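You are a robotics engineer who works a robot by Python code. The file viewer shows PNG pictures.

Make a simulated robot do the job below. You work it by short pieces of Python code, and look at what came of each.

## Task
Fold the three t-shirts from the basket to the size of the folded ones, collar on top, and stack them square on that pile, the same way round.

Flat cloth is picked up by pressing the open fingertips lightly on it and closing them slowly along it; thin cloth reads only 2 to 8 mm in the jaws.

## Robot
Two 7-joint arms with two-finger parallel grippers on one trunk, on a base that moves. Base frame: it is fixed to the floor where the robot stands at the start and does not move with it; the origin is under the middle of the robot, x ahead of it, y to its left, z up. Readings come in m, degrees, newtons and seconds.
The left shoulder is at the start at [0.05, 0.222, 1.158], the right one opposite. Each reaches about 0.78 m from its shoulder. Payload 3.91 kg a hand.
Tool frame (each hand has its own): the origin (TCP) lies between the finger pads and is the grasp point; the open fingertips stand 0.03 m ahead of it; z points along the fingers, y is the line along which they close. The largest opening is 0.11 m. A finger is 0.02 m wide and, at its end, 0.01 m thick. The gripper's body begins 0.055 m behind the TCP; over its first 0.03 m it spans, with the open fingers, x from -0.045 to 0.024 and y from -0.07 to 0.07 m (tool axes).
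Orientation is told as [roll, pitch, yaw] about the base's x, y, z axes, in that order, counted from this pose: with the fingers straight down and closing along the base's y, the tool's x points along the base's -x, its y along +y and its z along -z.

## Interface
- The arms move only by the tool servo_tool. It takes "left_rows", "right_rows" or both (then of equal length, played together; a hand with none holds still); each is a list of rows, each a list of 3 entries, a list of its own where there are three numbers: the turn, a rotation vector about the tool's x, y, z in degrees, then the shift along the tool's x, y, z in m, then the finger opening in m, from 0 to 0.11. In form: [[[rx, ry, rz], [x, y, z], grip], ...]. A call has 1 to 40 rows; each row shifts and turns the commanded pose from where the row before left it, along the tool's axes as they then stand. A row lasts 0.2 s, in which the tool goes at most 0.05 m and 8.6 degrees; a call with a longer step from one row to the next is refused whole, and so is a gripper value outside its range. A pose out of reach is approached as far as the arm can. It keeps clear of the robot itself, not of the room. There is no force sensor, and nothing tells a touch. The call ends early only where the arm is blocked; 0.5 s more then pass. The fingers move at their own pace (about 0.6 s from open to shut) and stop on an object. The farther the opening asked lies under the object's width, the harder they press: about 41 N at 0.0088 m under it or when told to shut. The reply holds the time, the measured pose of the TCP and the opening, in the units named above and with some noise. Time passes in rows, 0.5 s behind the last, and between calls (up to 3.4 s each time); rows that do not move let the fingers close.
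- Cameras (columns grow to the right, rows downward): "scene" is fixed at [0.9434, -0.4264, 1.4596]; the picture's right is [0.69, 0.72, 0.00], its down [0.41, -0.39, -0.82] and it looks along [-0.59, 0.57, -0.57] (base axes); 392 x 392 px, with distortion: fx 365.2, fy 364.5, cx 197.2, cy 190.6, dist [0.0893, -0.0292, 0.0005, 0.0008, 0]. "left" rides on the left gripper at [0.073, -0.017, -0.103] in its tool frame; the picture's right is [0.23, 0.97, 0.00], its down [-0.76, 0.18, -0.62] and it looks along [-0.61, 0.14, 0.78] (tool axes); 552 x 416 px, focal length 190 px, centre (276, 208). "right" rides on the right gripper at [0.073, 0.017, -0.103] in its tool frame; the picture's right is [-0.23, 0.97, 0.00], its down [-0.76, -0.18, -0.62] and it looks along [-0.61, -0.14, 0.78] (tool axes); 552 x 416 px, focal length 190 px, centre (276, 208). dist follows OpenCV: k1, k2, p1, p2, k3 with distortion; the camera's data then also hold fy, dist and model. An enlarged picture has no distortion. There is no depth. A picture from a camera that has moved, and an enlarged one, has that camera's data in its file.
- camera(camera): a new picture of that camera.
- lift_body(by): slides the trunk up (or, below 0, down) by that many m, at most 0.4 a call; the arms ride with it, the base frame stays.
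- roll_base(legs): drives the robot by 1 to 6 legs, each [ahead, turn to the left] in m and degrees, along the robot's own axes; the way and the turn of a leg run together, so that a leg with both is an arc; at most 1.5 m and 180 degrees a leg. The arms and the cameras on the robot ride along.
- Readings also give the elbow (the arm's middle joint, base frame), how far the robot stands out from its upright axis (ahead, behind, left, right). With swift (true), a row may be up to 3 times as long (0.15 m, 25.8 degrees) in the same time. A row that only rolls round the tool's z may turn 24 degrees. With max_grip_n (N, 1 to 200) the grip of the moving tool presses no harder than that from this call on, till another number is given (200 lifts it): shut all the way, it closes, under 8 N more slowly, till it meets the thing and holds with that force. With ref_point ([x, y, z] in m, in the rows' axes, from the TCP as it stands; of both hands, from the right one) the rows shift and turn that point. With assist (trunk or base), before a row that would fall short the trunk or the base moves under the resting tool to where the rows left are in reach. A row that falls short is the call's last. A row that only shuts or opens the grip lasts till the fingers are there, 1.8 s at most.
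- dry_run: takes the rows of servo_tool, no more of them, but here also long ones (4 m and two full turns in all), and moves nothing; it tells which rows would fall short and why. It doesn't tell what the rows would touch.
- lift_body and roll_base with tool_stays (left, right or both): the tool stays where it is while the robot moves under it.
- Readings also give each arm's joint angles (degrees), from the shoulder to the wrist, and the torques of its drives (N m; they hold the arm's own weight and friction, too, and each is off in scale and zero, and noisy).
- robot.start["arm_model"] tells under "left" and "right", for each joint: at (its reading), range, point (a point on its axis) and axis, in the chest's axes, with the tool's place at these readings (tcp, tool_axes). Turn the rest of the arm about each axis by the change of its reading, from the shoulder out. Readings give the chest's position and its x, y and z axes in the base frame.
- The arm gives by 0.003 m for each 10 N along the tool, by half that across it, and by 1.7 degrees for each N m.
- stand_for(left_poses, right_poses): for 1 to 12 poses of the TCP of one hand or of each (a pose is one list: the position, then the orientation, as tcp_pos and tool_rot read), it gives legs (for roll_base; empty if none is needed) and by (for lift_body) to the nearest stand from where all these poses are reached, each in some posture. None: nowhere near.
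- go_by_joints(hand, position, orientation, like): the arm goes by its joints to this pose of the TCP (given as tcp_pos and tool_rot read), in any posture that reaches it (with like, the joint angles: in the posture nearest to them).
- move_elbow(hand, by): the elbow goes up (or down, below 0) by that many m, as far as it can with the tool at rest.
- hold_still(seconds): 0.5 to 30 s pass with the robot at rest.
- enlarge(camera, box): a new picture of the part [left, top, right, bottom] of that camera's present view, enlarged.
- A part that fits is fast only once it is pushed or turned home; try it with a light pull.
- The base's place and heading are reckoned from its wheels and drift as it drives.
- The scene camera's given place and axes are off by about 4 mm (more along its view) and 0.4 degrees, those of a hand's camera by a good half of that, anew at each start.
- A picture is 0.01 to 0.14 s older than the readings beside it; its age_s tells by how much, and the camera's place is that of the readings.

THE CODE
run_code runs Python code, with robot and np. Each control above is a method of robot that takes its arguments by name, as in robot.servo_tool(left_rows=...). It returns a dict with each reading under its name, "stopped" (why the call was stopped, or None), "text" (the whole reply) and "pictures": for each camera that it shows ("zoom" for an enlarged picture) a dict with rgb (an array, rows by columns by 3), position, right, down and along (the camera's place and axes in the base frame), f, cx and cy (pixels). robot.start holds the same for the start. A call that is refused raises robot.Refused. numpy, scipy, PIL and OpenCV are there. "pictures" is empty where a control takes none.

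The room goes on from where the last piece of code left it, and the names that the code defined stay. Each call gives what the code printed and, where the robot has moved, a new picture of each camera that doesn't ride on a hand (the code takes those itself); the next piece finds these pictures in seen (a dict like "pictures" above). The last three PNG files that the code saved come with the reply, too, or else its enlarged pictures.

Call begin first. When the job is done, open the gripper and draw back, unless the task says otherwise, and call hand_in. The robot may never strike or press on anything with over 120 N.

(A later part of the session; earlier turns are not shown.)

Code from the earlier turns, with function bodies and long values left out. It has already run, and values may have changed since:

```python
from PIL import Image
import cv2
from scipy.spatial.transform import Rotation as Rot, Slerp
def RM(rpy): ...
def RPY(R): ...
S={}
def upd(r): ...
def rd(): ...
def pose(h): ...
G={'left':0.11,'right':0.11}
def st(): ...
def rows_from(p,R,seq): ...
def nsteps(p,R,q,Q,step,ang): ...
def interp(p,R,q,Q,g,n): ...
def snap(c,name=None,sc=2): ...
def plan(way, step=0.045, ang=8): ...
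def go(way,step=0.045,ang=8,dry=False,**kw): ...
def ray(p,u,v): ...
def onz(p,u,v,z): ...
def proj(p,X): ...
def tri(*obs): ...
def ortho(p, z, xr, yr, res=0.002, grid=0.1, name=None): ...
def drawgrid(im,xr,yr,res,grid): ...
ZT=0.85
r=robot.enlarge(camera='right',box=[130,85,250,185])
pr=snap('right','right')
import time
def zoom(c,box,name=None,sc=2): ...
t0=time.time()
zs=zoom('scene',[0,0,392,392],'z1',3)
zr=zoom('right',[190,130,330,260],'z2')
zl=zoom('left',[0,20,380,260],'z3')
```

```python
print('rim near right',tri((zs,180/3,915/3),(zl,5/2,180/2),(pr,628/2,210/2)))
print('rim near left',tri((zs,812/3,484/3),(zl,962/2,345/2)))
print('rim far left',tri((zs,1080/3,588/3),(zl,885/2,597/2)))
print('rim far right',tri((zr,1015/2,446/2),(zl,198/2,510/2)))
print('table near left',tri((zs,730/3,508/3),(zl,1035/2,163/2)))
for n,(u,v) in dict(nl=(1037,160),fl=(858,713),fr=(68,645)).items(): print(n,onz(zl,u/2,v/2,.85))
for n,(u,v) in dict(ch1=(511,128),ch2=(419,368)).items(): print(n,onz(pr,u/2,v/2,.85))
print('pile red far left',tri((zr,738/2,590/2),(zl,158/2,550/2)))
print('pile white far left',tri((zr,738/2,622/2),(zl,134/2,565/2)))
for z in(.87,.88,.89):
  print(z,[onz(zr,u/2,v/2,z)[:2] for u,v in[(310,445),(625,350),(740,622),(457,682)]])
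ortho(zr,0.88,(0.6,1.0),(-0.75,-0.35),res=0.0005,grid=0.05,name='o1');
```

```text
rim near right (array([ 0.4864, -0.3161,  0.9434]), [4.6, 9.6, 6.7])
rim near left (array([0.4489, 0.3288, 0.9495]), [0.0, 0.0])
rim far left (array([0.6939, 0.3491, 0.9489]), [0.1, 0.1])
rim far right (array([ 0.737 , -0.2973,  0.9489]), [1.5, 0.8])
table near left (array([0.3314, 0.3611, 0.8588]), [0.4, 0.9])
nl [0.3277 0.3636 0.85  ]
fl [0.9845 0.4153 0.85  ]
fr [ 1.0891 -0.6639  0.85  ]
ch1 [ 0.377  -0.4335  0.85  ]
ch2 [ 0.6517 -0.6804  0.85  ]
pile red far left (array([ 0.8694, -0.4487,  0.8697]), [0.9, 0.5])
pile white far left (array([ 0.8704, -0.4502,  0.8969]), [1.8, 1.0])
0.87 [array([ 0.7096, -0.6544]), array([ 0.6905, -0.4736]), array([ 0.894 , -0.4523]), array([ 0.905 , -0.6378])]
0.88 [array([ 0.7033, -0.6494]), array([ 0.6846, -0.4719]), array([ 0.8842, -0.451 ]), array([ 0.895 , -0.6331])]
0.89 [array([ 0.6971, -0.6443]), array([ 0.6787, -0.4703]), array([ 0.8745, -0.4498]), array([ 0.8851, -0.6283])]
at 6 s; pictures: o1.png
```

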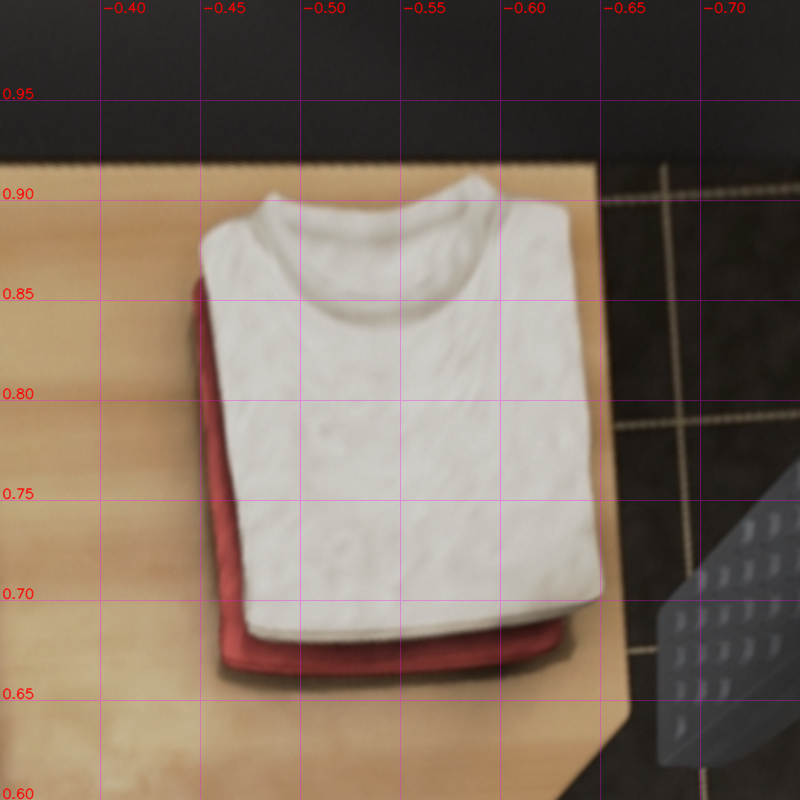

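```python
ZS0=zs; PILE0=zr
AM=robot.start['arm_model']
from scipy.optimize import least_squares
def fk(h,q):
    m=AM[h]; R=np.eye(3); t=np.zeros(3); pts=[]
    for i in range(7):
        a=np.array(m['axis'][i]);a=a/np.linalg.norm(a); p=np.array(m['point'][i])
        pts.append(R@p+t)
        Ri=Rot.from_rotvec(a*np.radians(q[i]-m['at'][i])).as_matrix()
        t=t+R@(p-Ri@p); R=R@Ri
    return R@np.array(m['tcp'])+t, R@np.array(m['tool_axes']).T, pts
def chest(): return np.array(S['chest position']),np.array(S['chest axes']).T
def ik(h,p,R,q0=None,ch=None):
    c,C=ch or chest(); p=C.T@(np.array(p)-c); R=C.T@(R if np.ndim(R)==2 else RM(R))
    rg=np.array(AM[h]['range']); q0=np.clip(S[h+'_joint angles'] if q0 is None else q0,rg[:,0]+3.1,rg[:,1]-3.1)
    def f(q):
        a,A,_=fk(h,q); return np.r_[(a-p)*1000,Rot.from_matrix(R.T@A).as_rotvec(degrees=True)*3,(q-q0)*0.003]
    s=least_squares(f,q0,bounds=(rg[:,0]+3,rg[:,1]-3),max_nfev=60)
    return s.x,np.linalg.norm(s.fun[:6])
for h in('left','right'):
    a,A,pts=fk(h,S[h+'_joint angles']); c,C=chest(); print(C@a+c,RPY(C@A),S[h+'_tcp_pos'],C@pts[3]+c,S[h+'_elbow'])
t0=time.time()
r=robot.stand_for(left_poses=[[0.571,0.339,0.95,0,0,3.8],[0.336,0.293,0.95,0,0,93.8]],right_poses=[[0.465,0.058,0.95,0,0,-86.2],[0.618,0.186,0.95,0,0,3.8]]);print(r['text'],time.time()-t0)
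```

```text
[0.4472 0.2023 1.2973] [ 0.1087  0.1029 -0.0695] [0.447, 0.2028, 1.2979] [0.2373 0.382  1.4054] [0.2371, 0.3821, 1.4014]
[ 0.4477 -0.4002  1.3007] [-0.0362  0.1421 -0.0139] [0.4485, -0.4003, 1.3002] [ 0.1943 -0.4505  1.3628] [0.1941, -0.4525, 1.363]
legs: [[0.0, 26.6], [0.1677, 0.0], [0.0, -11.6]]
by: 0.0 0.4703035354614258
at 6 s; pictures: scene
```

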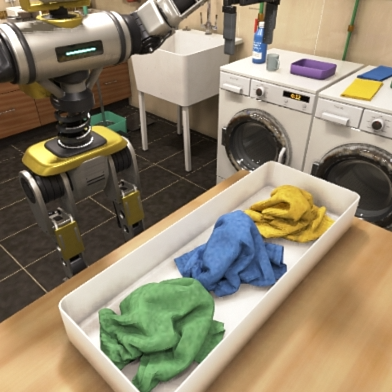

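```python
t0=time.time()
go({'left':([0.38,0.28,1.2],[0,0,0],0.05),'right':([0.38,-0.2,1.2],[0,0,-30],0.05)})
upd(robot.roll_base(legs=[[0,20],[0.12,0]])); st()
print(time.time()-t0)
```

```text
t 10.7 base [0.1085, 0.0373, 20.1] chest [0.1129, 0.0404, 1.2384] stopped None
  left [0.3763, 0.4328, 1.2038] [0.0, 0.0, 20.1] 0.0499 J [-42.8, 120.5, 62.4, 109.5, 115.7, -96.2, 45.6] elb [0.1116, 0.536, 1.3524]
  right [0.5353, -0.0141, 1.2012] [-0.3, 0.1, -9.8] 0.05 J [129.6, 48.9, -108.2, 110.9, -61.8, 93.2, -91.4] elb [0.4655, -0.2915, 1.3691]
2.511840343475342
at 11 s; pictures: scene
```

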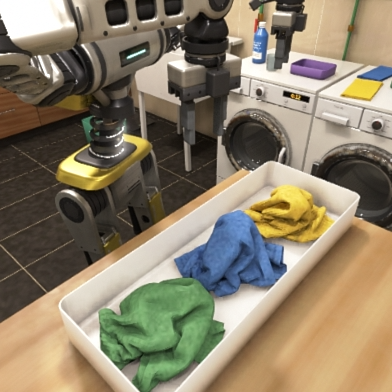

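```python
def mark(p,pts,name,sc=2,col=(255,0,0)):
    im=np.array(Image.fromarray(p['rgb']).resize((p['rgb'].shape[1]*sc,p['rgb'].shape[0]*sc),Image.LANCZOS))
    for X in pts:
        u,v=(proj(p,X)+0.5)*sc-0.5; cv2.drawMarker(im,(int(round(u)),int(round(v))),col,cv2.MARKER_CROSS,14,1)
    Image.fromarray(im).save(name+'.png')
Lg=np.array([0.571,0.341,0.949]);Rg=np.array([0.462,0.03,0.949])
go({'left':(Lg+[0,0,0.09],[0,0,3.8],0.05),'right':(Rg+[0,0,0.09],[0,0,-86.2],0.05)}); st()
pl=zoom('left',[100,0,452,265]);pr=zoom('right',[100,0,452,265])
mark(pl,[Lg],'left');mark(pr,[Rg],'right')
zs=zoom('scene',[0,0,392,392]);mark(zs,[Lg,Rg]+[pose(h)[0]+pose(h)[1]@[0,s*0.03,0.03] for h in('left','right') for s in(1,-1)],'z1',3)
```

```text
err left 0.0788 [0.5146, 0.3685, 1.0867]
err right 0.0381 [0.4784, 0.0197, 1.0718]
t 12.6 base [0.1088, 0.0375, 20.1] chest [0.1137, 0.0405, 1.2405] stopped None
  left [0.5146, 0.3685, 1.0867] [0.2, 0.0, 8.5] 0.0499 J [-66.7, 146.8, 62.7, 89.6, 109.8, -77.1, 37.8] elb [0.2592, 0.4884, 1.3337]
  right [0.4784, 0.0197, 1.0718] [-0.2, -0.1, -70.9] 0.05 J [122.3, 40.8, -121.0, 126.7, -74.7, 69.5, -12.5] elb [0.4896, -0.2486, 1.3554]
at 13 s; pictures: scene, left.png, right.png, z1.png
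```

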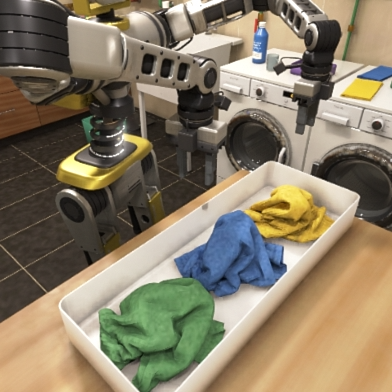

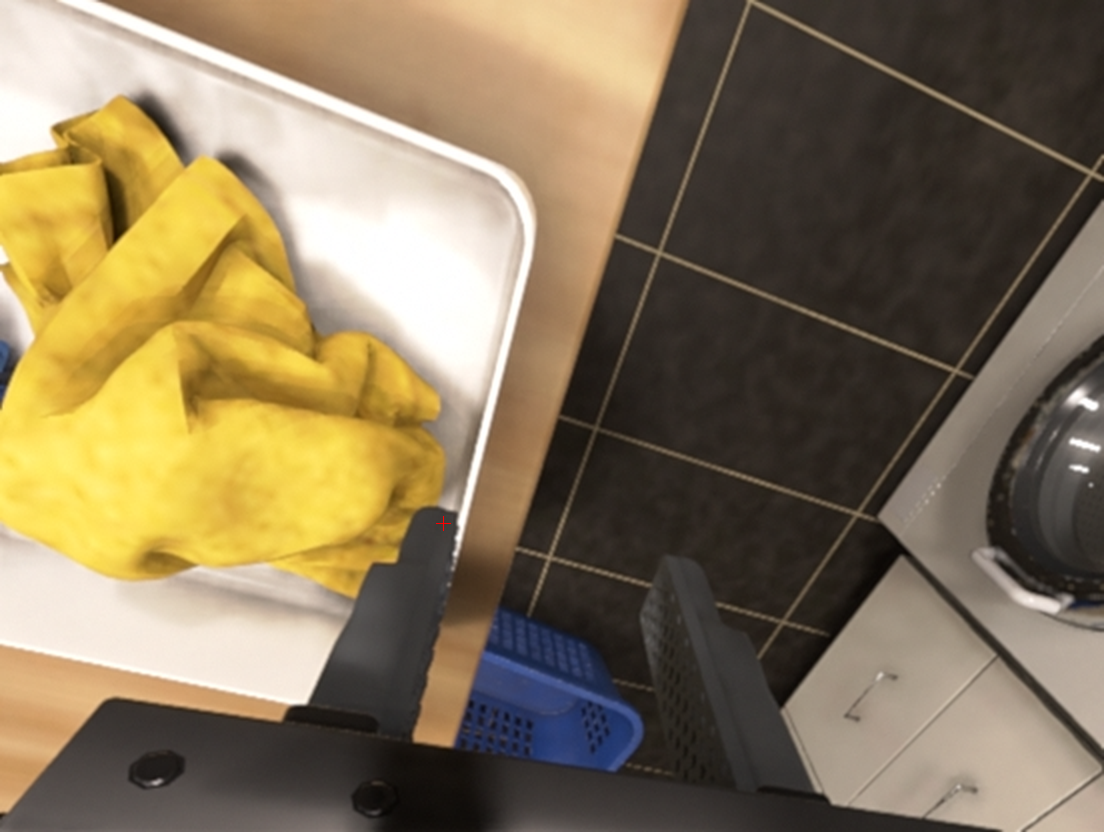

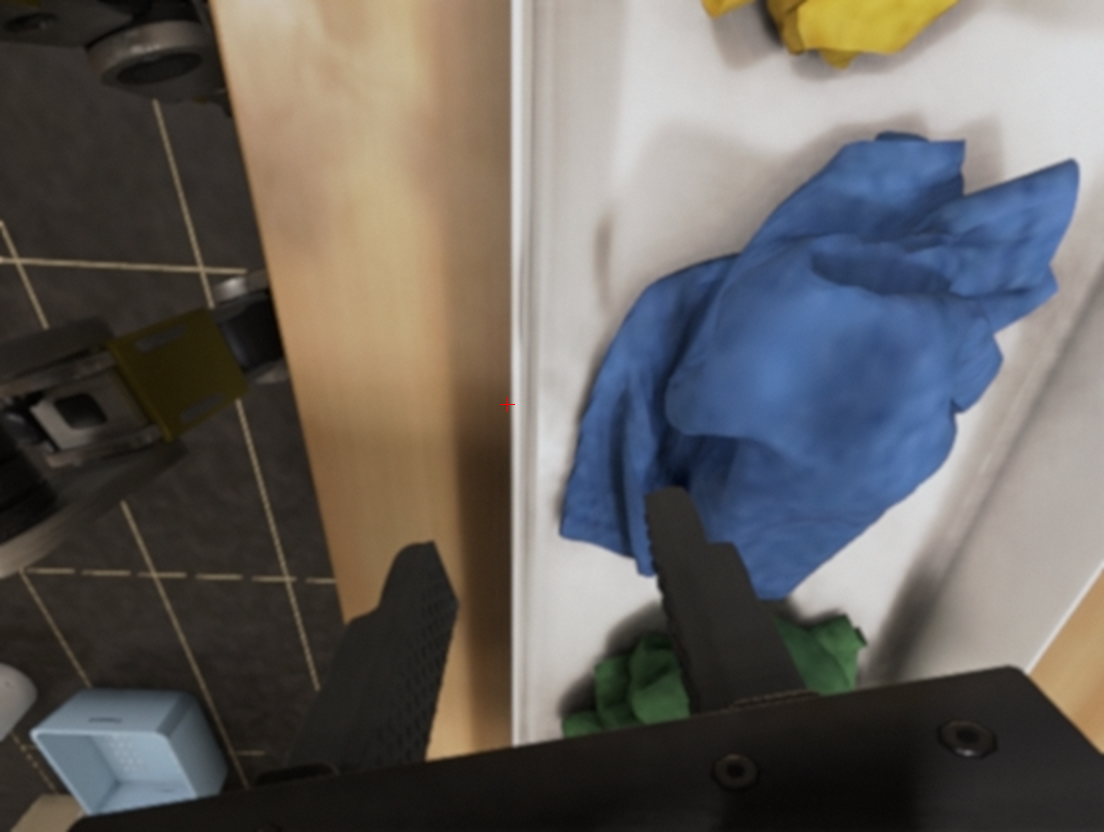

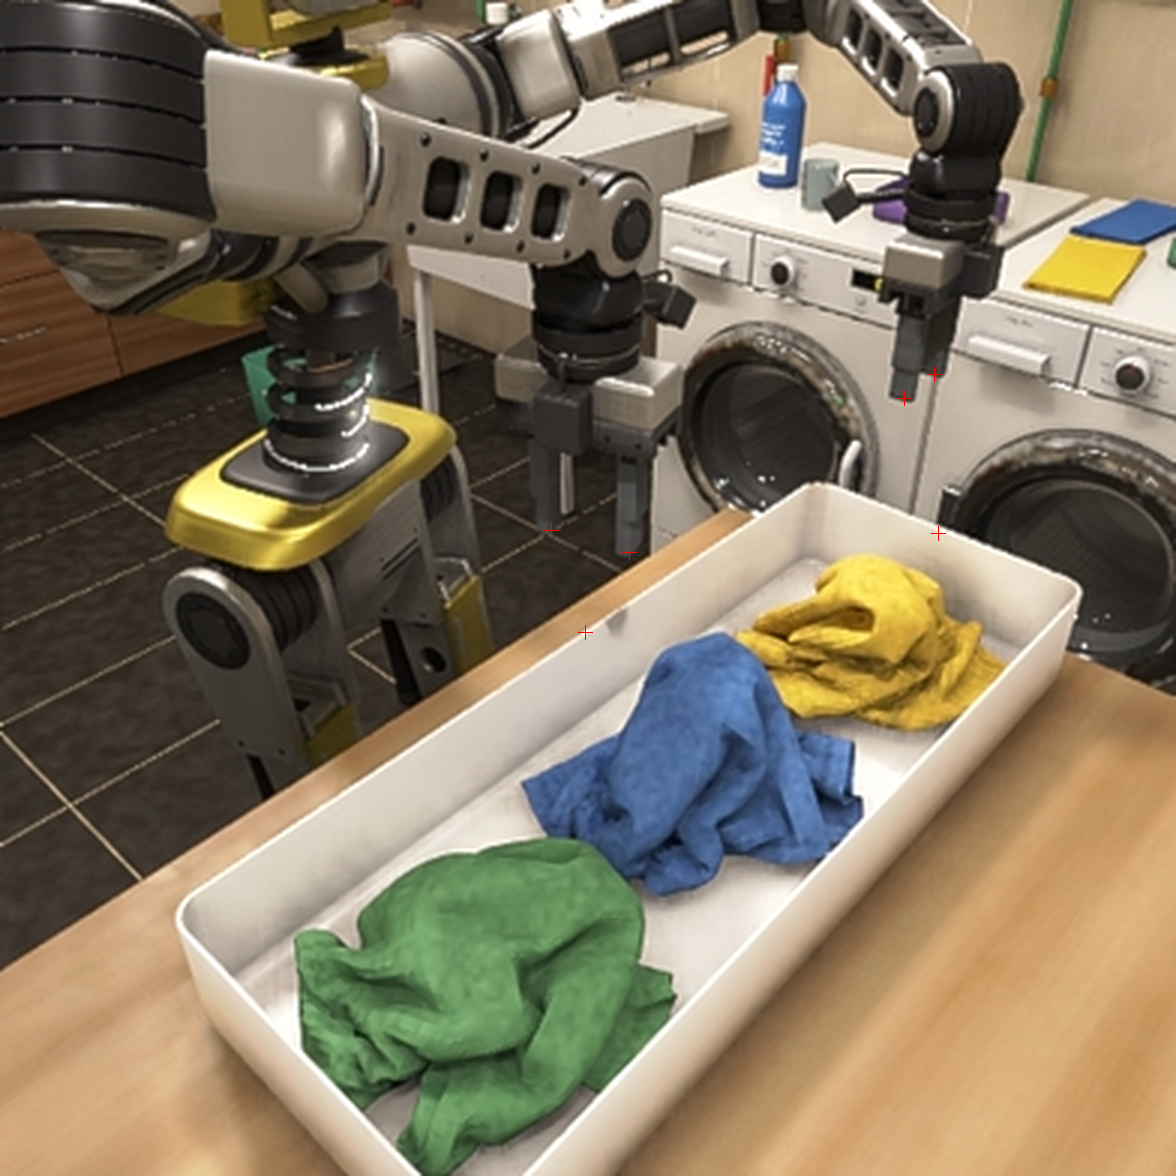

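```python
rng=np.random.default_rng(0)
def sols(h,p,R,n=25):
    rg=np.array(AM[h]['range']);out=[]
    for i in range(n):
        q,e=ik(h,p,R,rng.uniform(rg[:,0],rg[:,1]))
        if e<1:
            c,C=chest(); out.append((np.min(np.minimum(q-rg[:,0],rg[:,1]-q)),q,C@fk(h,q)[2][3]+c))
    return sorted(out,key=lambda a:-a[0])
for m,q,e in sols('left',[0.5,0.37,1.1],[0,0,8]): print(round(m),q.round(),e)
```

```text
18 [  93.   39.  -85.   93.  -87.   97. -138.] [0.2516 0.5128 1.2542]
14 [  88.   39.  -78.   93.  -91.  101. -138.] [0.2541 0.5114 1.2359]
11 [  84.   38.  -72.   93.  -94.  104. -138.] [0.2566 0.5089 1.2205]
3 [  75.   35.  -60.   93. -102.  112. -139.] [0.2633 0.4985 1.1859]
3 [  75.   35.  -60.   93.   78. -112.   41.] [0.2634 0.4985 1.1859]
3 [  75.   35.  -60.   93.   78. -112.   41.] [0.2634 0.4985 1.1859]
3 [  75.   35.  -60.   93.   78. -112.   41.] [0.2634 0.4985 1.1859]
3 [  75.   35.  -60.   93.   78. -112.   41.] [0.2634 0.4985 1.1859]
3 [  75.   35.  -60.   93.   78. -112.   41.] [0.2634 0.4985 1.1859]
at 13 s; pictures: none, as the robot has not moved
```

```python
def gbj(h,p,rpy,like):
    r=upd(robot.go_by_joints(hand=h,position=[float(x) for x in p],orientation=[float(x) for x in rpy],like=[float(x) for x in like]))
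    if r['stopped']: print('STOPPED',r['stopped'])
    return r
go({'left':([0.42,0.48,1.17],[0,0,10])})
r=gbj('left',[0.45,0.45,1.17],[0,0,10],[105,42,-95,95,100,-90,42]); print(r['text']); st()
```

```text
t: 19.6
left_tcp_pos: [0.4504, 0.4504, 1.1703]
left_tool_rot: [0.1, -0.2, 10.2]
left_grip_width: 0.0499
left_joint angles: [112.3, 52.1, -97.7, 94.2, 104.3, -98.9, 32.3]
left_joint torques: [11.32, -2.37, 5.99, -0.62, -0.11, 0.01, 0.0]
left_elbow: [0.1819, 0.5416, 1.3138]
right_tcp_pos: [0.4784, 0.0217, 1.0713]
right_tool_rot: [-0.2, 0.0, -70.7]
right_grip_width: 0.05
right_joint angles: [123.4, 40.6, -121.7, 126.7, -74.0, 69.1, -13.1]
right_joint torques: [9.96, -0.43, 5.27, -1.95, -0.08, -0.11, 0.06]
right_elbow: [0.4881, -0.2525, 1.3576]
trunk travel left (down, up): [-0.48, 0.002]
robot x, y, heading: [0.1088, 0.0375, 20.1]
stands out: [0.506, 0.293, 0.51, 0.473]
chest position: [0.1127, 0.0411, 1.2378]
chest axes: [[0.9389, 0.3442, -0.0001], [-0.3442, 0.9389, 0.0], [0.0001, 0.0, 1.0]]
t 19.6 base [0.1088, 0.0375, 20.1] chest [0.1127, 0.0411, 1.2378] stopped None
  left [0.4504, 0.4504, 1.1703] [0.1, -0.2, 10.2] 0.0499 J [112.3, 52.1, -97.7, 94.2, 104.3, -98.9, 32.3] elb [0.1819, 0.5416, 1.3138]
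  right [0.4784, 0.0217, 1.0713] [-0.2, 0.0, -70.7] 0.05 J [123.4, 40.6, -121.7, 126.7, -74.0, 69.1, -13.1] elb [0.4881, -0.2525, 1.3576]
at 20 s; pictures: scene
```

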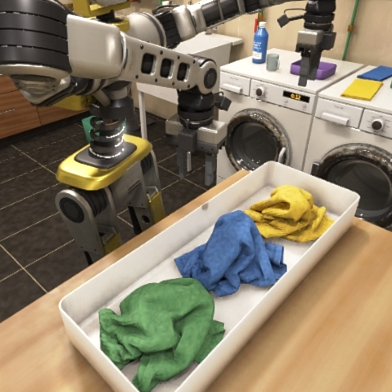

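```python
Lg=np.array([0.565,0.343,0.955]);Rg=np.array([0.465,0.03,0.955])
go({'left':(Lg+[0,0,0.07],[0,0,3.8],0.04),'right':(Rg+[0,0,0.07],[0,0,-86.2],0.04)})
go({'left':(Lg,),'right':(Rg,)},step=0.02); st()
pl=zoom('left',[100,50,452,315],'left');pr=zoom('right',[100,50,452,315],'right')
```

```text
t 22.3 base [0.1088, 0.0374, 20.1] chest [0.1135, 0.0412, 1.2354] stopped None
  left [0.5651, 0.3426, 0.9527] [0.1, 0.1, 3.3] 0.04 J [87.7, 23.2, -104.6, 72.0, 92.8, -74.8, 32.0] elb [0.3131, 0.4559, 1.2183]
  right [0.4661, 0.0301, 0.9545] [0.1, 0.0, -86.2] 0.0398 J [105.6, 34.4, -127.5, 125.1, -95.7, 59.4, 14.4] elb [0.523, -0.2089, 1.294]
at 23 s; pictures: scene, left.png, right.png
```

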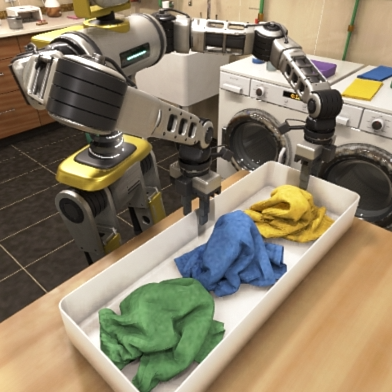

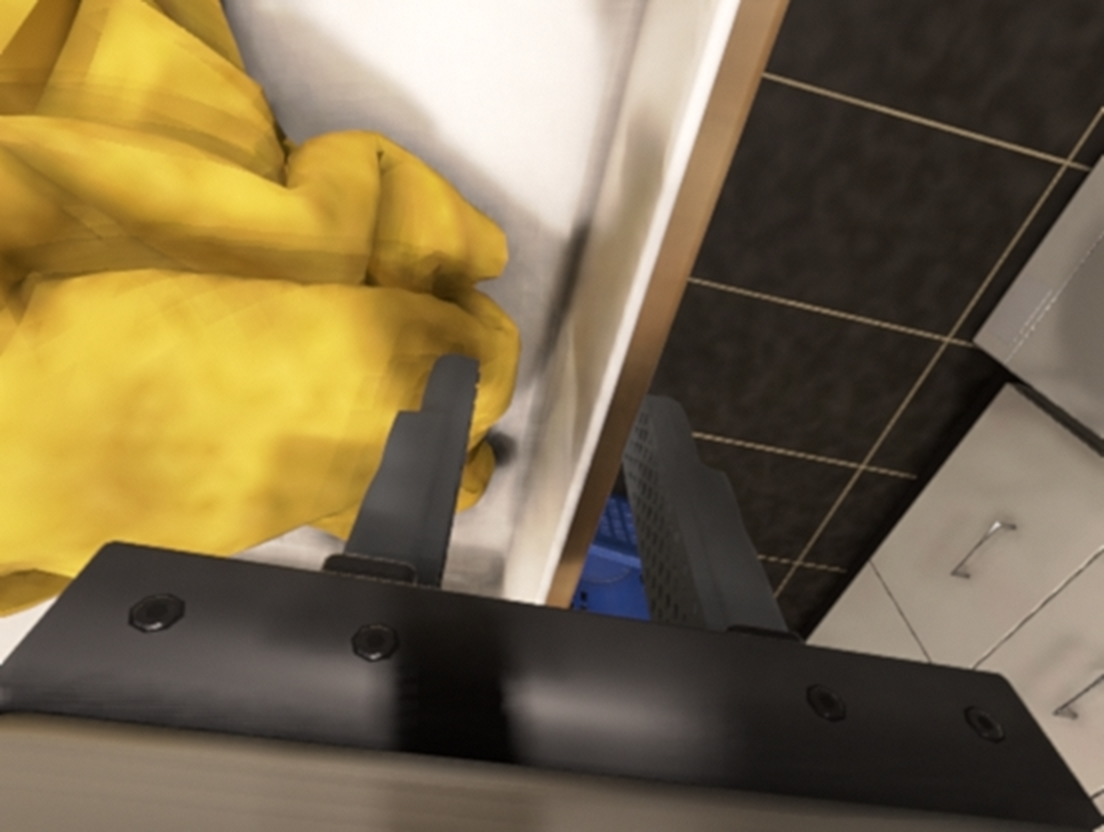

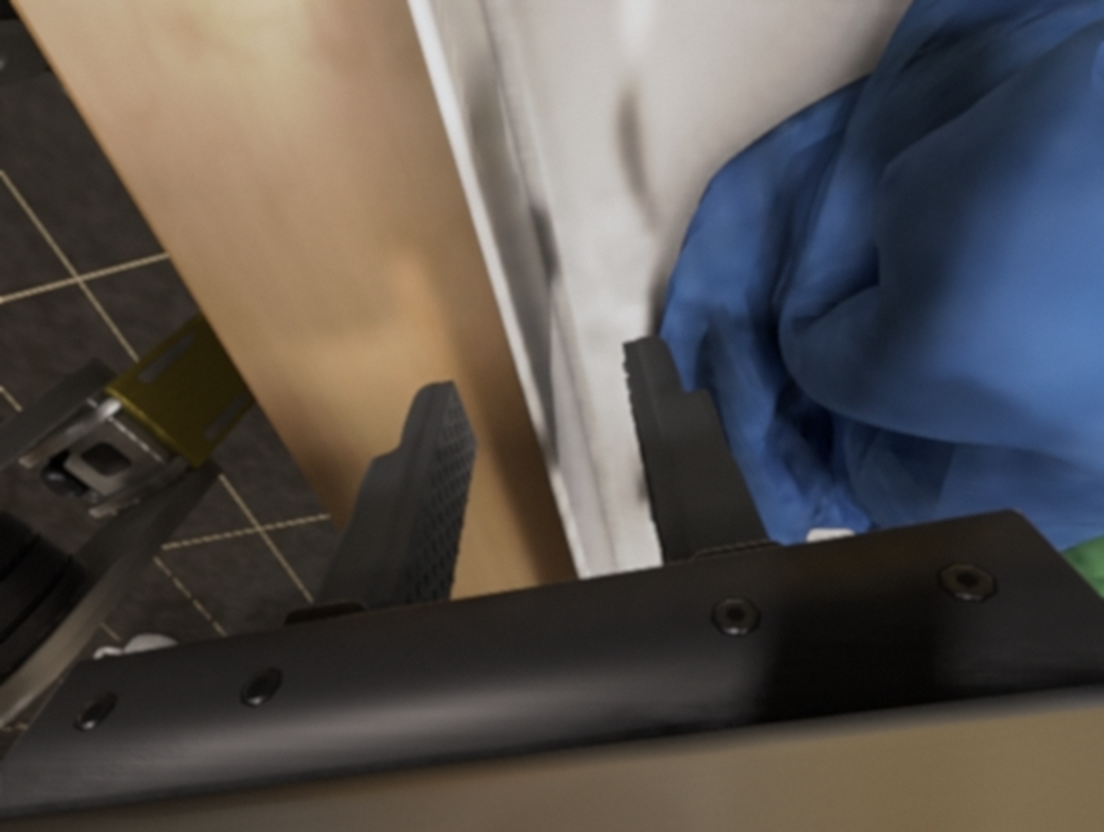

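```python
Lg=Lg+[0,0.002,0]
go({'left':(Lg,[0,0,3.8]),'right':(Rg,)})
go({'left':(Lg,None,0),'right':(Rg,None,0),'n':5},max_grip_n=25); st()
print(S['left_joint torques'],S['right_joint torques'])
go({'left':(Lg+[0.004,0.008,0.001],),'right':(Rg+[0.004,0.008,0.001],),'n':4}); st()
print(S['left_joint torques'],S['right_joint torques'])
zs=zoom('scene',[0,0,392,392],'z1',3)
```

```text
t 25.6 base [0.1088, 0.0374, 20.1] chest [0.1134, 0.0411, 1.2355] stopped None
  left [0.5657, 0.3468, 0.956] [0.0, 0.1, 3.9] 0.0025 J [87.8, 23.8, -104.4, 72.1, 92.9, -74.9, 31.9] elb [0.3092, 0.4589, 1.2177]
  right [0.4638, 0.0307, 0.9553] [0.1, 0.0, -86.3] 0.003 J [105.8, 34.4, -127.5, 125.4, -95.6, 59.5, 14.7] elb [0.522, -0.209, 1.2905]
[13.66, 1.87, 4.58, -0.79, -0.47, -0.17, 0.16] [10.01, 0.33, 4.68, -0.26, -0.18, 0.27, 0.06]
t 26.8 base [0.1088, 0.0375, 20.1] chest [0.1134, 0.0412, 1.2355] stopped None
  left [0.5677, 0.3525, 0.9546] [0.0, 0.1, 3.9] 0.0025 J [87.5, 23.9, -104.1, 70.6, 93.1, -75.1, 30.5] elb [0.3122, 0.4572, 1.2184]
  right [0.4694, 0.0366, 0.9552] [0.1, 0.1, -86.2] 0.003 J [105.4, 33.5, -126.8, 123.7, -94.6, 59.6, 13.5] elb [0.5238, -0.2075, 1.2912]
[13.79, 1.48, 4.47, -0.56, -0.41, -0.22, 0.08] [10.9, 0.18, 5.15, -0.49, -0.22, 0.06, 0.14]
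at 27 s; pictures: scene, z1.png
```

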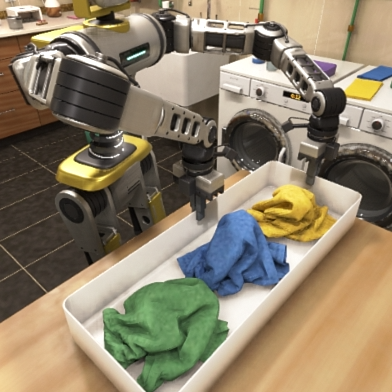

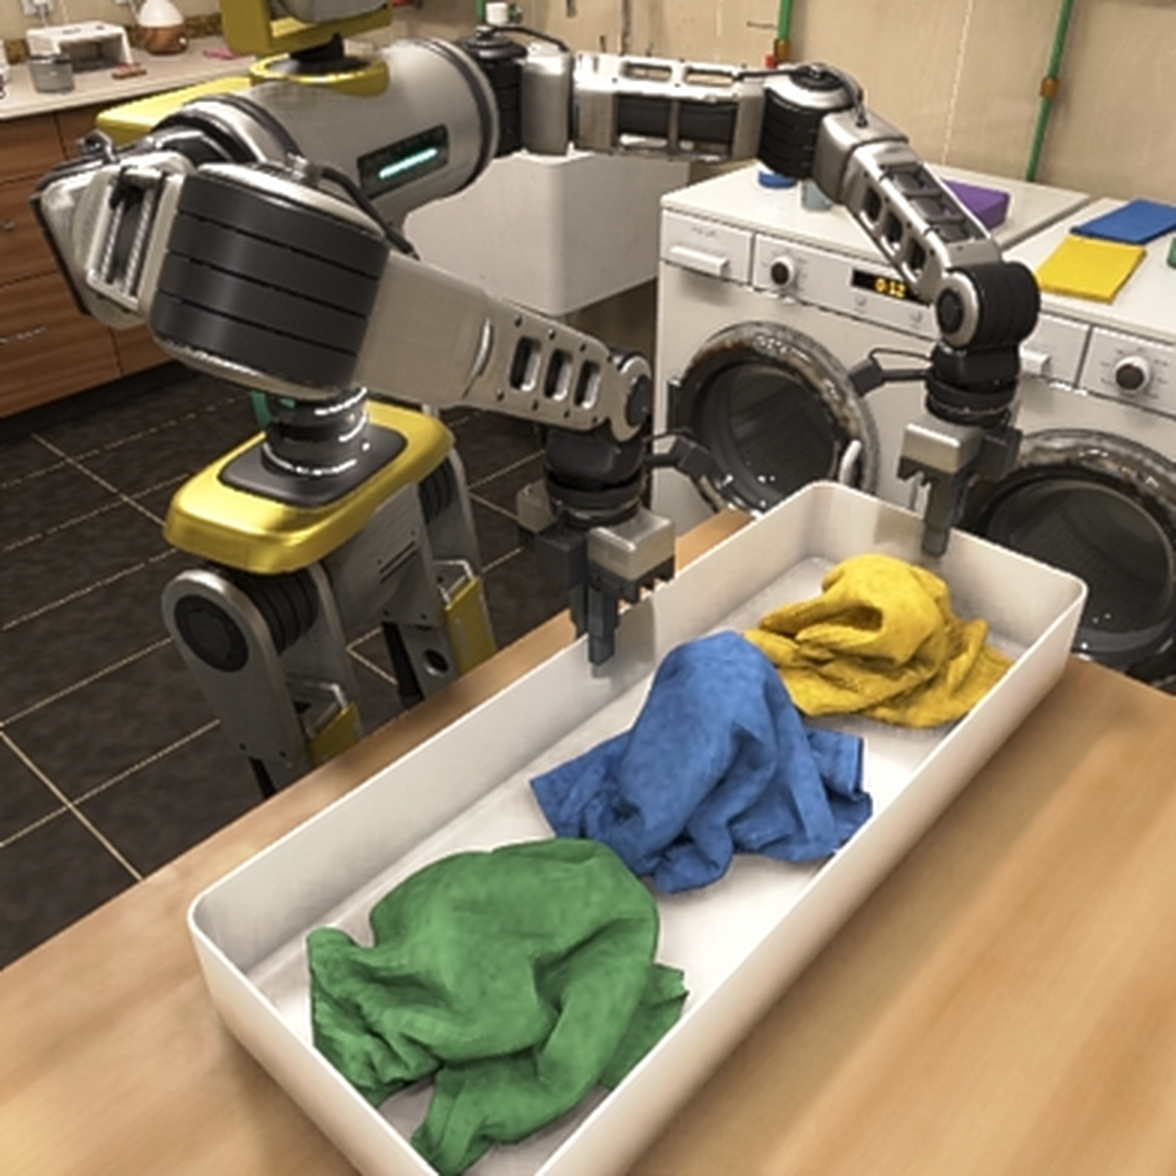

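```python
def Rz(a): return Rot.from_euler('z',a,degrees=True).as_matrix()
C0=np.array([0.593,0.018,0.]); C1=np.array([0.655,0.315,0.])
BL=Lg-C0; BR=Rg-C0
def bpose(s):
    C=C0+(C1-C0)*s; a=90.5*s
    return {'left':(C+Rz(a)@BL+[0,0,0.001],[0,0,3.8+a]),'right':(C+Rz(a)@BR+[0,0,0.001],[0,0,-86.2+a])}
go([bpose(s) for s in np.linspace(0.04,1,25)],dry=True)
```

```text
every row is in reach
at 27 s; pictures: scene
```

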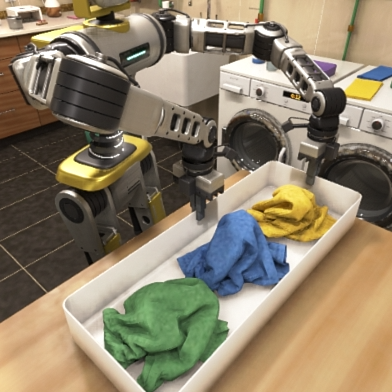

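```python
go([bpose(s) for s in np.linspace(0.04,0.5,20)]); st()
print(S['left_joint torques'],S['right_joint torques'])
```

```text
t 31.2 base [0.1088, 0.0375, 20.1] chest [0.1129, 0.0409, 1.2395] stopped None
  left [0.3728, 0.3777, 0.9556] [0.1, -0.2, 49.2] 0.0025 J [90.4, 58.2, -110.2, 121.1, 79.4, -72.9, 93.5] elb [0.1613, 0.5557, 1.2318]
  right [0.5267, 0.0833, 0.9557] [0.0, -0.1, -41.1] 0.003 J [101.4, 26.9, -122.3, 106.1, -86.9, 61.4, -43.4] elb [0.5298, -0.1721, 1.2818]
[8.61, -0.1, 5.25, 1.96, 0.48, 0.33, -0.05] [12.44, -0.62, 6.7, -0.47, -0.04, -0.57, 0.09]
at 31 s; pictures: scene
```

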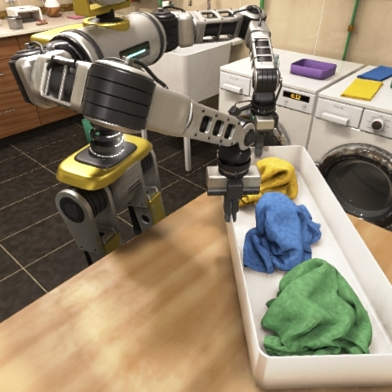

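```python
go([bpose(s) for s in np.linspace(0.525,1,20)]); st()
BEND={h:pose(h) for h in('left','right')}
go({'left':(None,None,0.04),'right':(None,None,0.04),'n':3},max_grip_n=200)
go({h:(pose(h)[0]+[0,0,0.1],) for h in('left','right')})
go({'right':([0.5,-0.2,1.2],[0,0,0],0.11),'left':([0.45,0.3,1.2],[0,0,0],0.11)});st()
zs=zoom('scene',[0,0,392,392],'z1',3)
pl=snap('left','left');pr=snap('right','right')
```

```text
t 36.7 base [0.1088, 0.0375, 20.1] chest [0.1124, 0.0406, 1.2398] stopped None
  left [0.3266, 0.2835, 0.9569] [0.0, 0.2, 94.5] 0.0025 J [85.1, 48.9, -108.0, 135.0, 72.2, -77.1, 163.0] elb [0.2079, 0.5335, 1.2156]
  right [0.6427, 0.1877, 0.9573] [-0.1, 0.3, 4.3] 0.003 J [90.0, 5.9, -112.4, 55.2, -76.5, 72.0, -117.1] elb [0.5184, -0.056, 1.2322]
t 42.0 base [0.1088, 0.0375, 20.1] chest [0.1131, 0.0415, 1.2405] stopped None
  left [0.4511, 0.3034, 1.1994] [-0.2, 0.6, -0.1] 0.1098 J [105.6, 36.0, -81.3, 101.9, 107.0, -104.7, 48.8] elb [0.2556, 0.4987, 1.3121]
  right [0.5025, -0.2015, 1.2021] [-0.2, 0.4, -0.1] 0.1101 J [135.3, 86.7, -102.4, 123.9, -67.9, 115.7, -117.7] elb [0.3664, -0.418, 1.2632]
at 42 s; pictures: scene, z1.png, left.png, right.png
```

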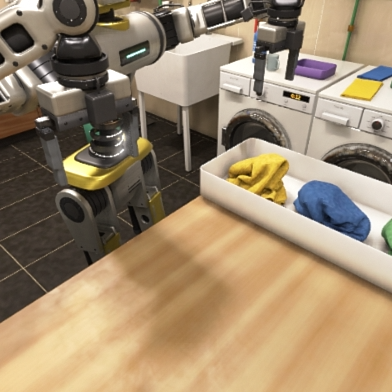

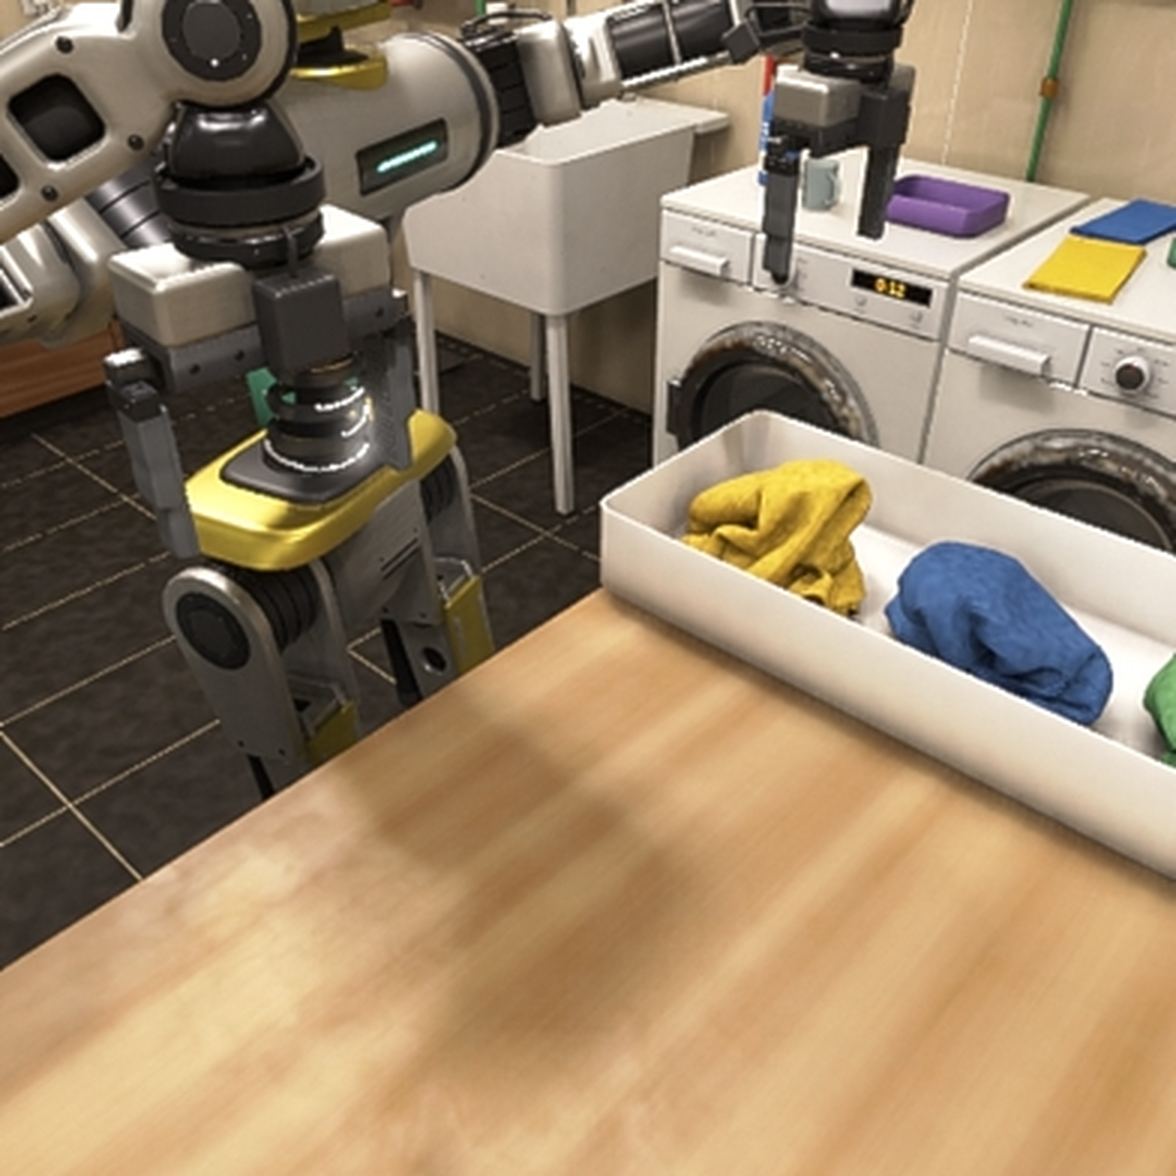

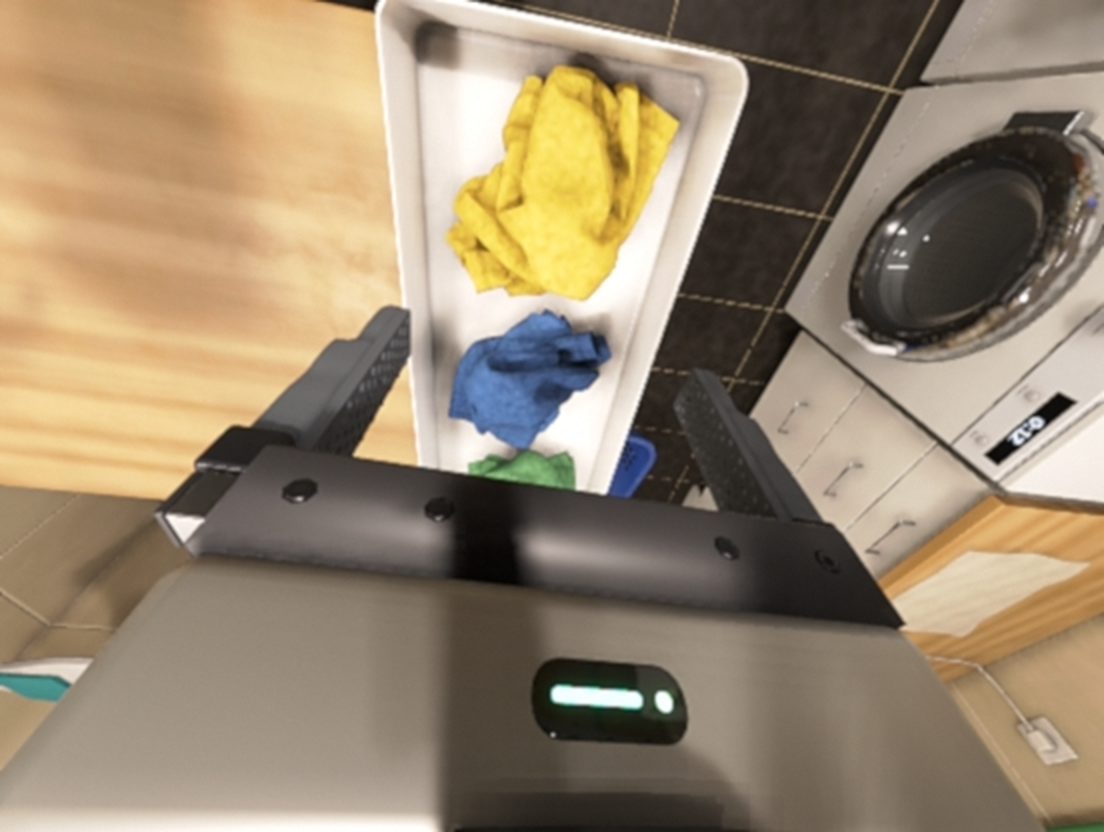

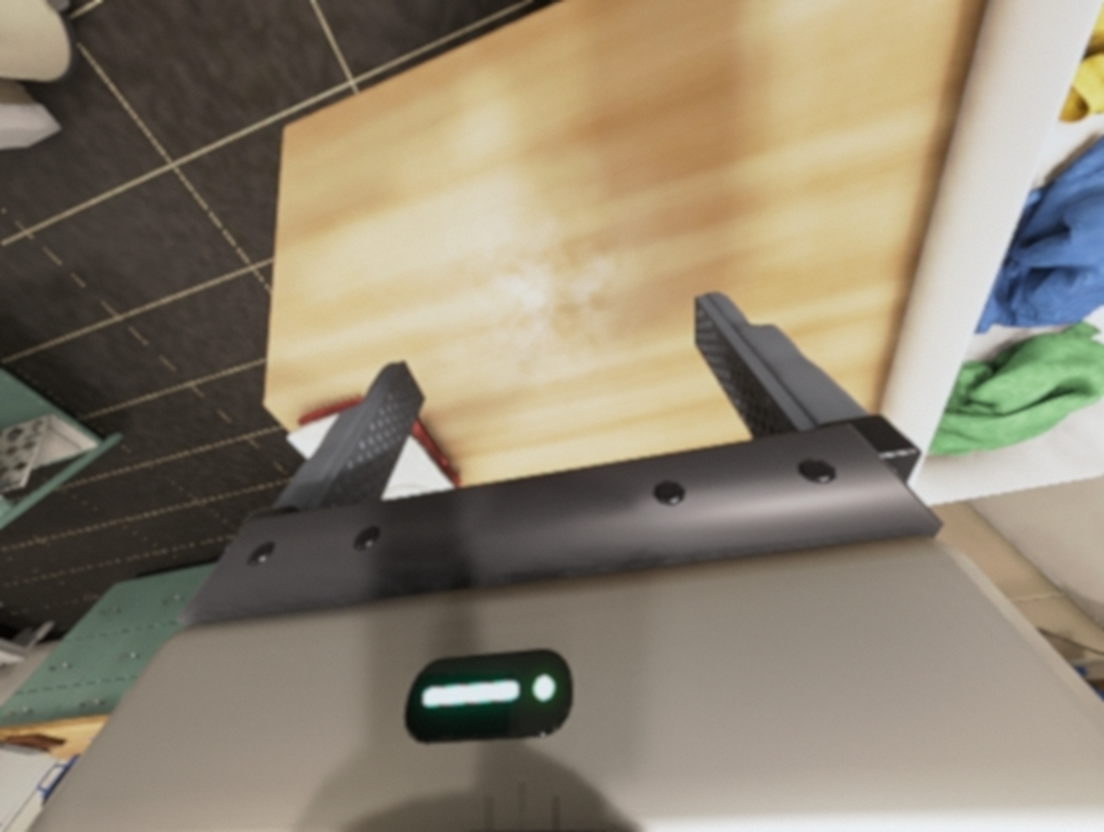

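```python
gbj('right',[0.52,-0.12,1.2],[0,0,20],[115,45,-95,100,105,-100,55])
upd(robot.roll_base(legs=[[-0.22,0],[0,-38],[0.265,0],[0,22]])); st()
```

```text
t 54.2 base [0.1609, -0.1226, 3.4] chest [0.1631, -0.12, 1.2412] stopped None
  left [0.5625, 0.0347, 1.1977] [-0.1, 0.3, -16.6] 0.1098 J [105.5, 36.1, -81.3, 102.0, 106.7, -104.6, 48.9] elb [0.4318, 0.2774, 1.3112]
  right [0.5076, -0.3902, 1.201] [0.1, -0.1, 3.5] 0.1101 J [134.6, 70.7, -108.7, 121.3, 114.7, -102.7, 51.0] elb [0.3308, -0.6075, 1.3184]
at 54 s; pictures: scene
```

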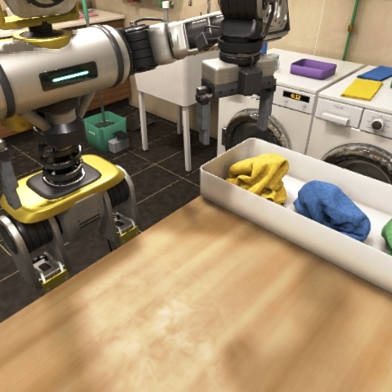

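```python
go({'left':([0.55,0.03,0.905],[0,0,0],0.03),'right':([0.55,-0.27,0.905],[0,0,0],0.03)})
go({'left':([0.55,0.03,0.897],[0,0,0],0.03),'right':([0.55,-0.27,0.897],[0,0,0],0.03)})
for i in range(8):
    upd(robot.servo_tool(left_rows=[[[0,0,0],[0,0,0.002],0.03]],right_rows=[[[0,0,0],[0,0,0.002],0.03]]))
    print(round(0.897-0.002*(i+1),3),S['left_tcp_pos'],S['right_tcp_pos'],S['left_joint torques'][:4],S['right_joint torques'][:4],S['stopped'])
    if S['left_joint torques'][0]<4 or S['right_joint torques'][0]<4: break
zs=zoom('scene',[0,0,392,392]);mark(zs,[pose(h)[0]+pose(h)[1]@[0,s*0.02,0.03] for h in('left','right') for s in(1,-1)],'z1',3)
go({h:(pose(h)[0]+[0,0,0.03],) for h in('left','right')})
```

```text
0.895 [0.5504, 0.0298, 0.8963] [0.5489, -0.2696, 0.8953] [10.93, 0.23, 5.37, 1.65] [10.65, -0.19, 5.13, 0.49] None
0.893 [0.5488, 0.0302, 0.896] [0.5484, -0.2691, 0.8933] [10.79, -0.17, 5.23, 1.63] [10.58, -0.1, 5.0, 0.34] None
0.891 [0.5503, 0.0312, 0.8932] [0.5492, -0.2681, 0.8915] [10.79, 0.98, 5.41, 1.75] [10.72, 0.86, 5.11, 0.4] None
0.889 [0.5507, 0.0313, 0.8909] [0.549, -0.2681, 0.8903] [10.97, 0.13, 5.25, 1.47] [10.07, 0.95, 4.96, 0.36] None
0.887 [0.5497, 0.03, 0.8905] [0.549, -0.2681, 0.8903] [10.79, 0.15, 5.26, 1.92] [8.63, -0.39, 4.13, -0.26] None
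0.885 [0.5497, 0.03, 0.8905] [0.549, -0.2681, 0.8903] [8.45, 0.7, 4.14, 1.37] [7.48, -0.67, 3.53, -0.27] None
0.883 [0.5497, 0.03, 0.8905] [0.5491, -0.2678, 0.8903] [7.92, -0.22, 2.84, 1.15] [6.89, -0.22, 2.97, 0.41] None
0.881 [0.5497, 0.03, 0.8905] [0.5491, -0.2678, 0.8903] [6.86, -0.44, 2.52, 0.81] [4.44, -1.71, 2.42, 0.52] None
err left 0.0072 [0.55, 0.0309, 0.9134]
err right 0.0091 [0.5502, -0.2676, 0.9113]
at 62 s; pictures: scene, z1.png
```

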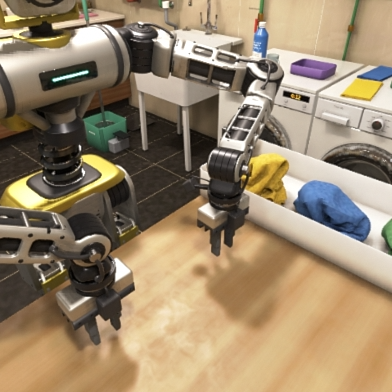

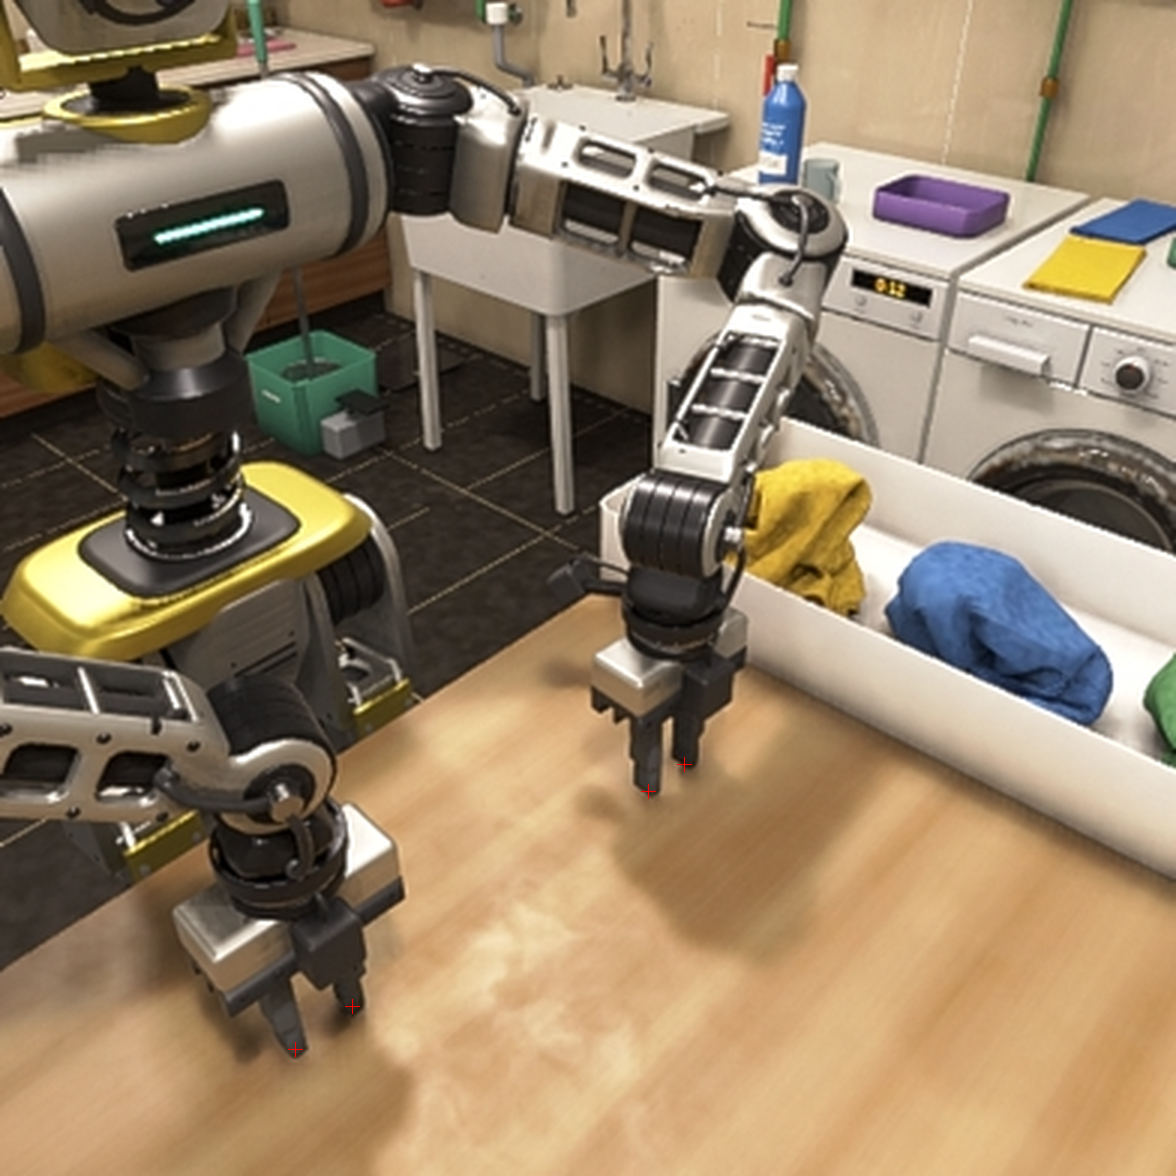

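```python
ZT=0.860; ZG=ZT+0.0303
CMD={}
def cpose(h):
    p,R=pose(h)
    if h in CMD and p[2]<ZG+0.035 and np.linalg.norm(CMD[h][0]-p)<0.025: return CMD[h]
    return p,R
def plan(way,step=0.045,ang=8):
    hs=[h for h in('left','right') if any(h in w for w in way)]
    cur={h:cpose(h) for h in hs}; start=dict(cur); g={h:G[h] for h in hs}
    seq={h:[] for h in hs}
    for w in way:
        tg={}; g0=dict(g)
        for h in hs:
            if h in w:
                t=w[h]; q=cur[h][0] if t[0] is None else np.array(t[0],float)
                Q=cur[h][1] if (len(t)<2 or t[1] is None) else (np.array(t[1]) if np.ndim(t[1])==2 else RM(t[1]))
                if len(t)>2 and t[2] is not None: g[h]=t[2]
                tg[h]=(q,Q)
            else: tg[h]=cur[h]
        n=max(nsteps(*cur[h],*tg[h],w.get('step',step),w.get('ang',ang)) for h in hs)
        n=max(n,w.get('n',1))
        for h in hs:
            s=interp(*cur[h],*tg[h],g[h],n)
            if w.get('slowgrip'): s=[(a,b,g0[h]+(g[h]-g0[h])*(i+1)/n) for i,(a,b,c) in enumerate(s)]
            seq[h]+=s; cur[h]=tg[h]
    return hs,seq,start
class Short(Exception): pass
def go(way,step=0.045,ang=8,dry=False,strict=True,**kw):
    if isinstance(way,dict): way=[way]
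    hs,seq,start=plan(way,step,ang)
    N=len(seq[hs[0]]); i=0
    while i<N:
        args={h+'_rows':rows_from(*(start[h] if i==0 else seq[h][i-1][:2]),seq[h][i:i+40]) for h in hs}
        if dry:
            r=robot.dry_run(**args); print(r['text'],'(rows %d)'%N); return r
        r=upd(robot.servo_tool(**args,**kw)); j=min(i+40,N)-1
        bad=False
        for h in hs:
            G[h]=seq[h][j][2]; CMD[h]=seq[h][j][:2]
            e=np.linalg.norm(pose(h)[0]-CMD[h][0]); ea=np.degrees(Rot.from_matrix(pose(h)[1].T@CMD[h][1]).magnitude())
            if e>0.022 or ea>6: bad=True; print('short',h,round(e,3),round(ea),S[h+'_tcp_pos'],S[h+'_tool_rot'],S[h+'_joint angles'])
        if bad or r['stopped']:
            print([l for l in r['text'].split('\n') if not l.startswith(('left_','right_','chest','stands','trunk t','robot x'))])
            for h in hs: CMD.pop(h,None)
            if strict: raise Short()
            break
        i+=40
    return r
go({'left':([0.44,0.29,1.12],[0,10,0],0.11),'right':([0.5,-0.35,1.1],[0,0,0],0.11)});st()
zl=zoom('left',[130,10,410,220],'left')
ortho(zl,0.90,(0.3,0.65),(0.1,0.45),res=0.0004,grid=0.05,name='o1');
```

```text
t 65.0 base [0.1609, -0.1226, 3.5] chest [0.1634, -0.119, 1.2412] stopped None
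  left [0.4417, 0.2913, 1.1143] [0.0, 10.0, 0.0] 0.1094 J [97.1, 87.2, -85.1, 117.4, 100.8, -109.3, 28.4] elb [0.2148, 0.4059, 1.2489]
  right [0.4972, -0.3511, 1.0987] [0.2, 0.2, 0.1] 0.1099 J [122.3, 68.6, -115.3, 131.9, 102.1, -86.3, 63.9] elb [0.3527, -0.6015, 1.3025]
at 65 s; pictures: scene, left.png, o1.png
```

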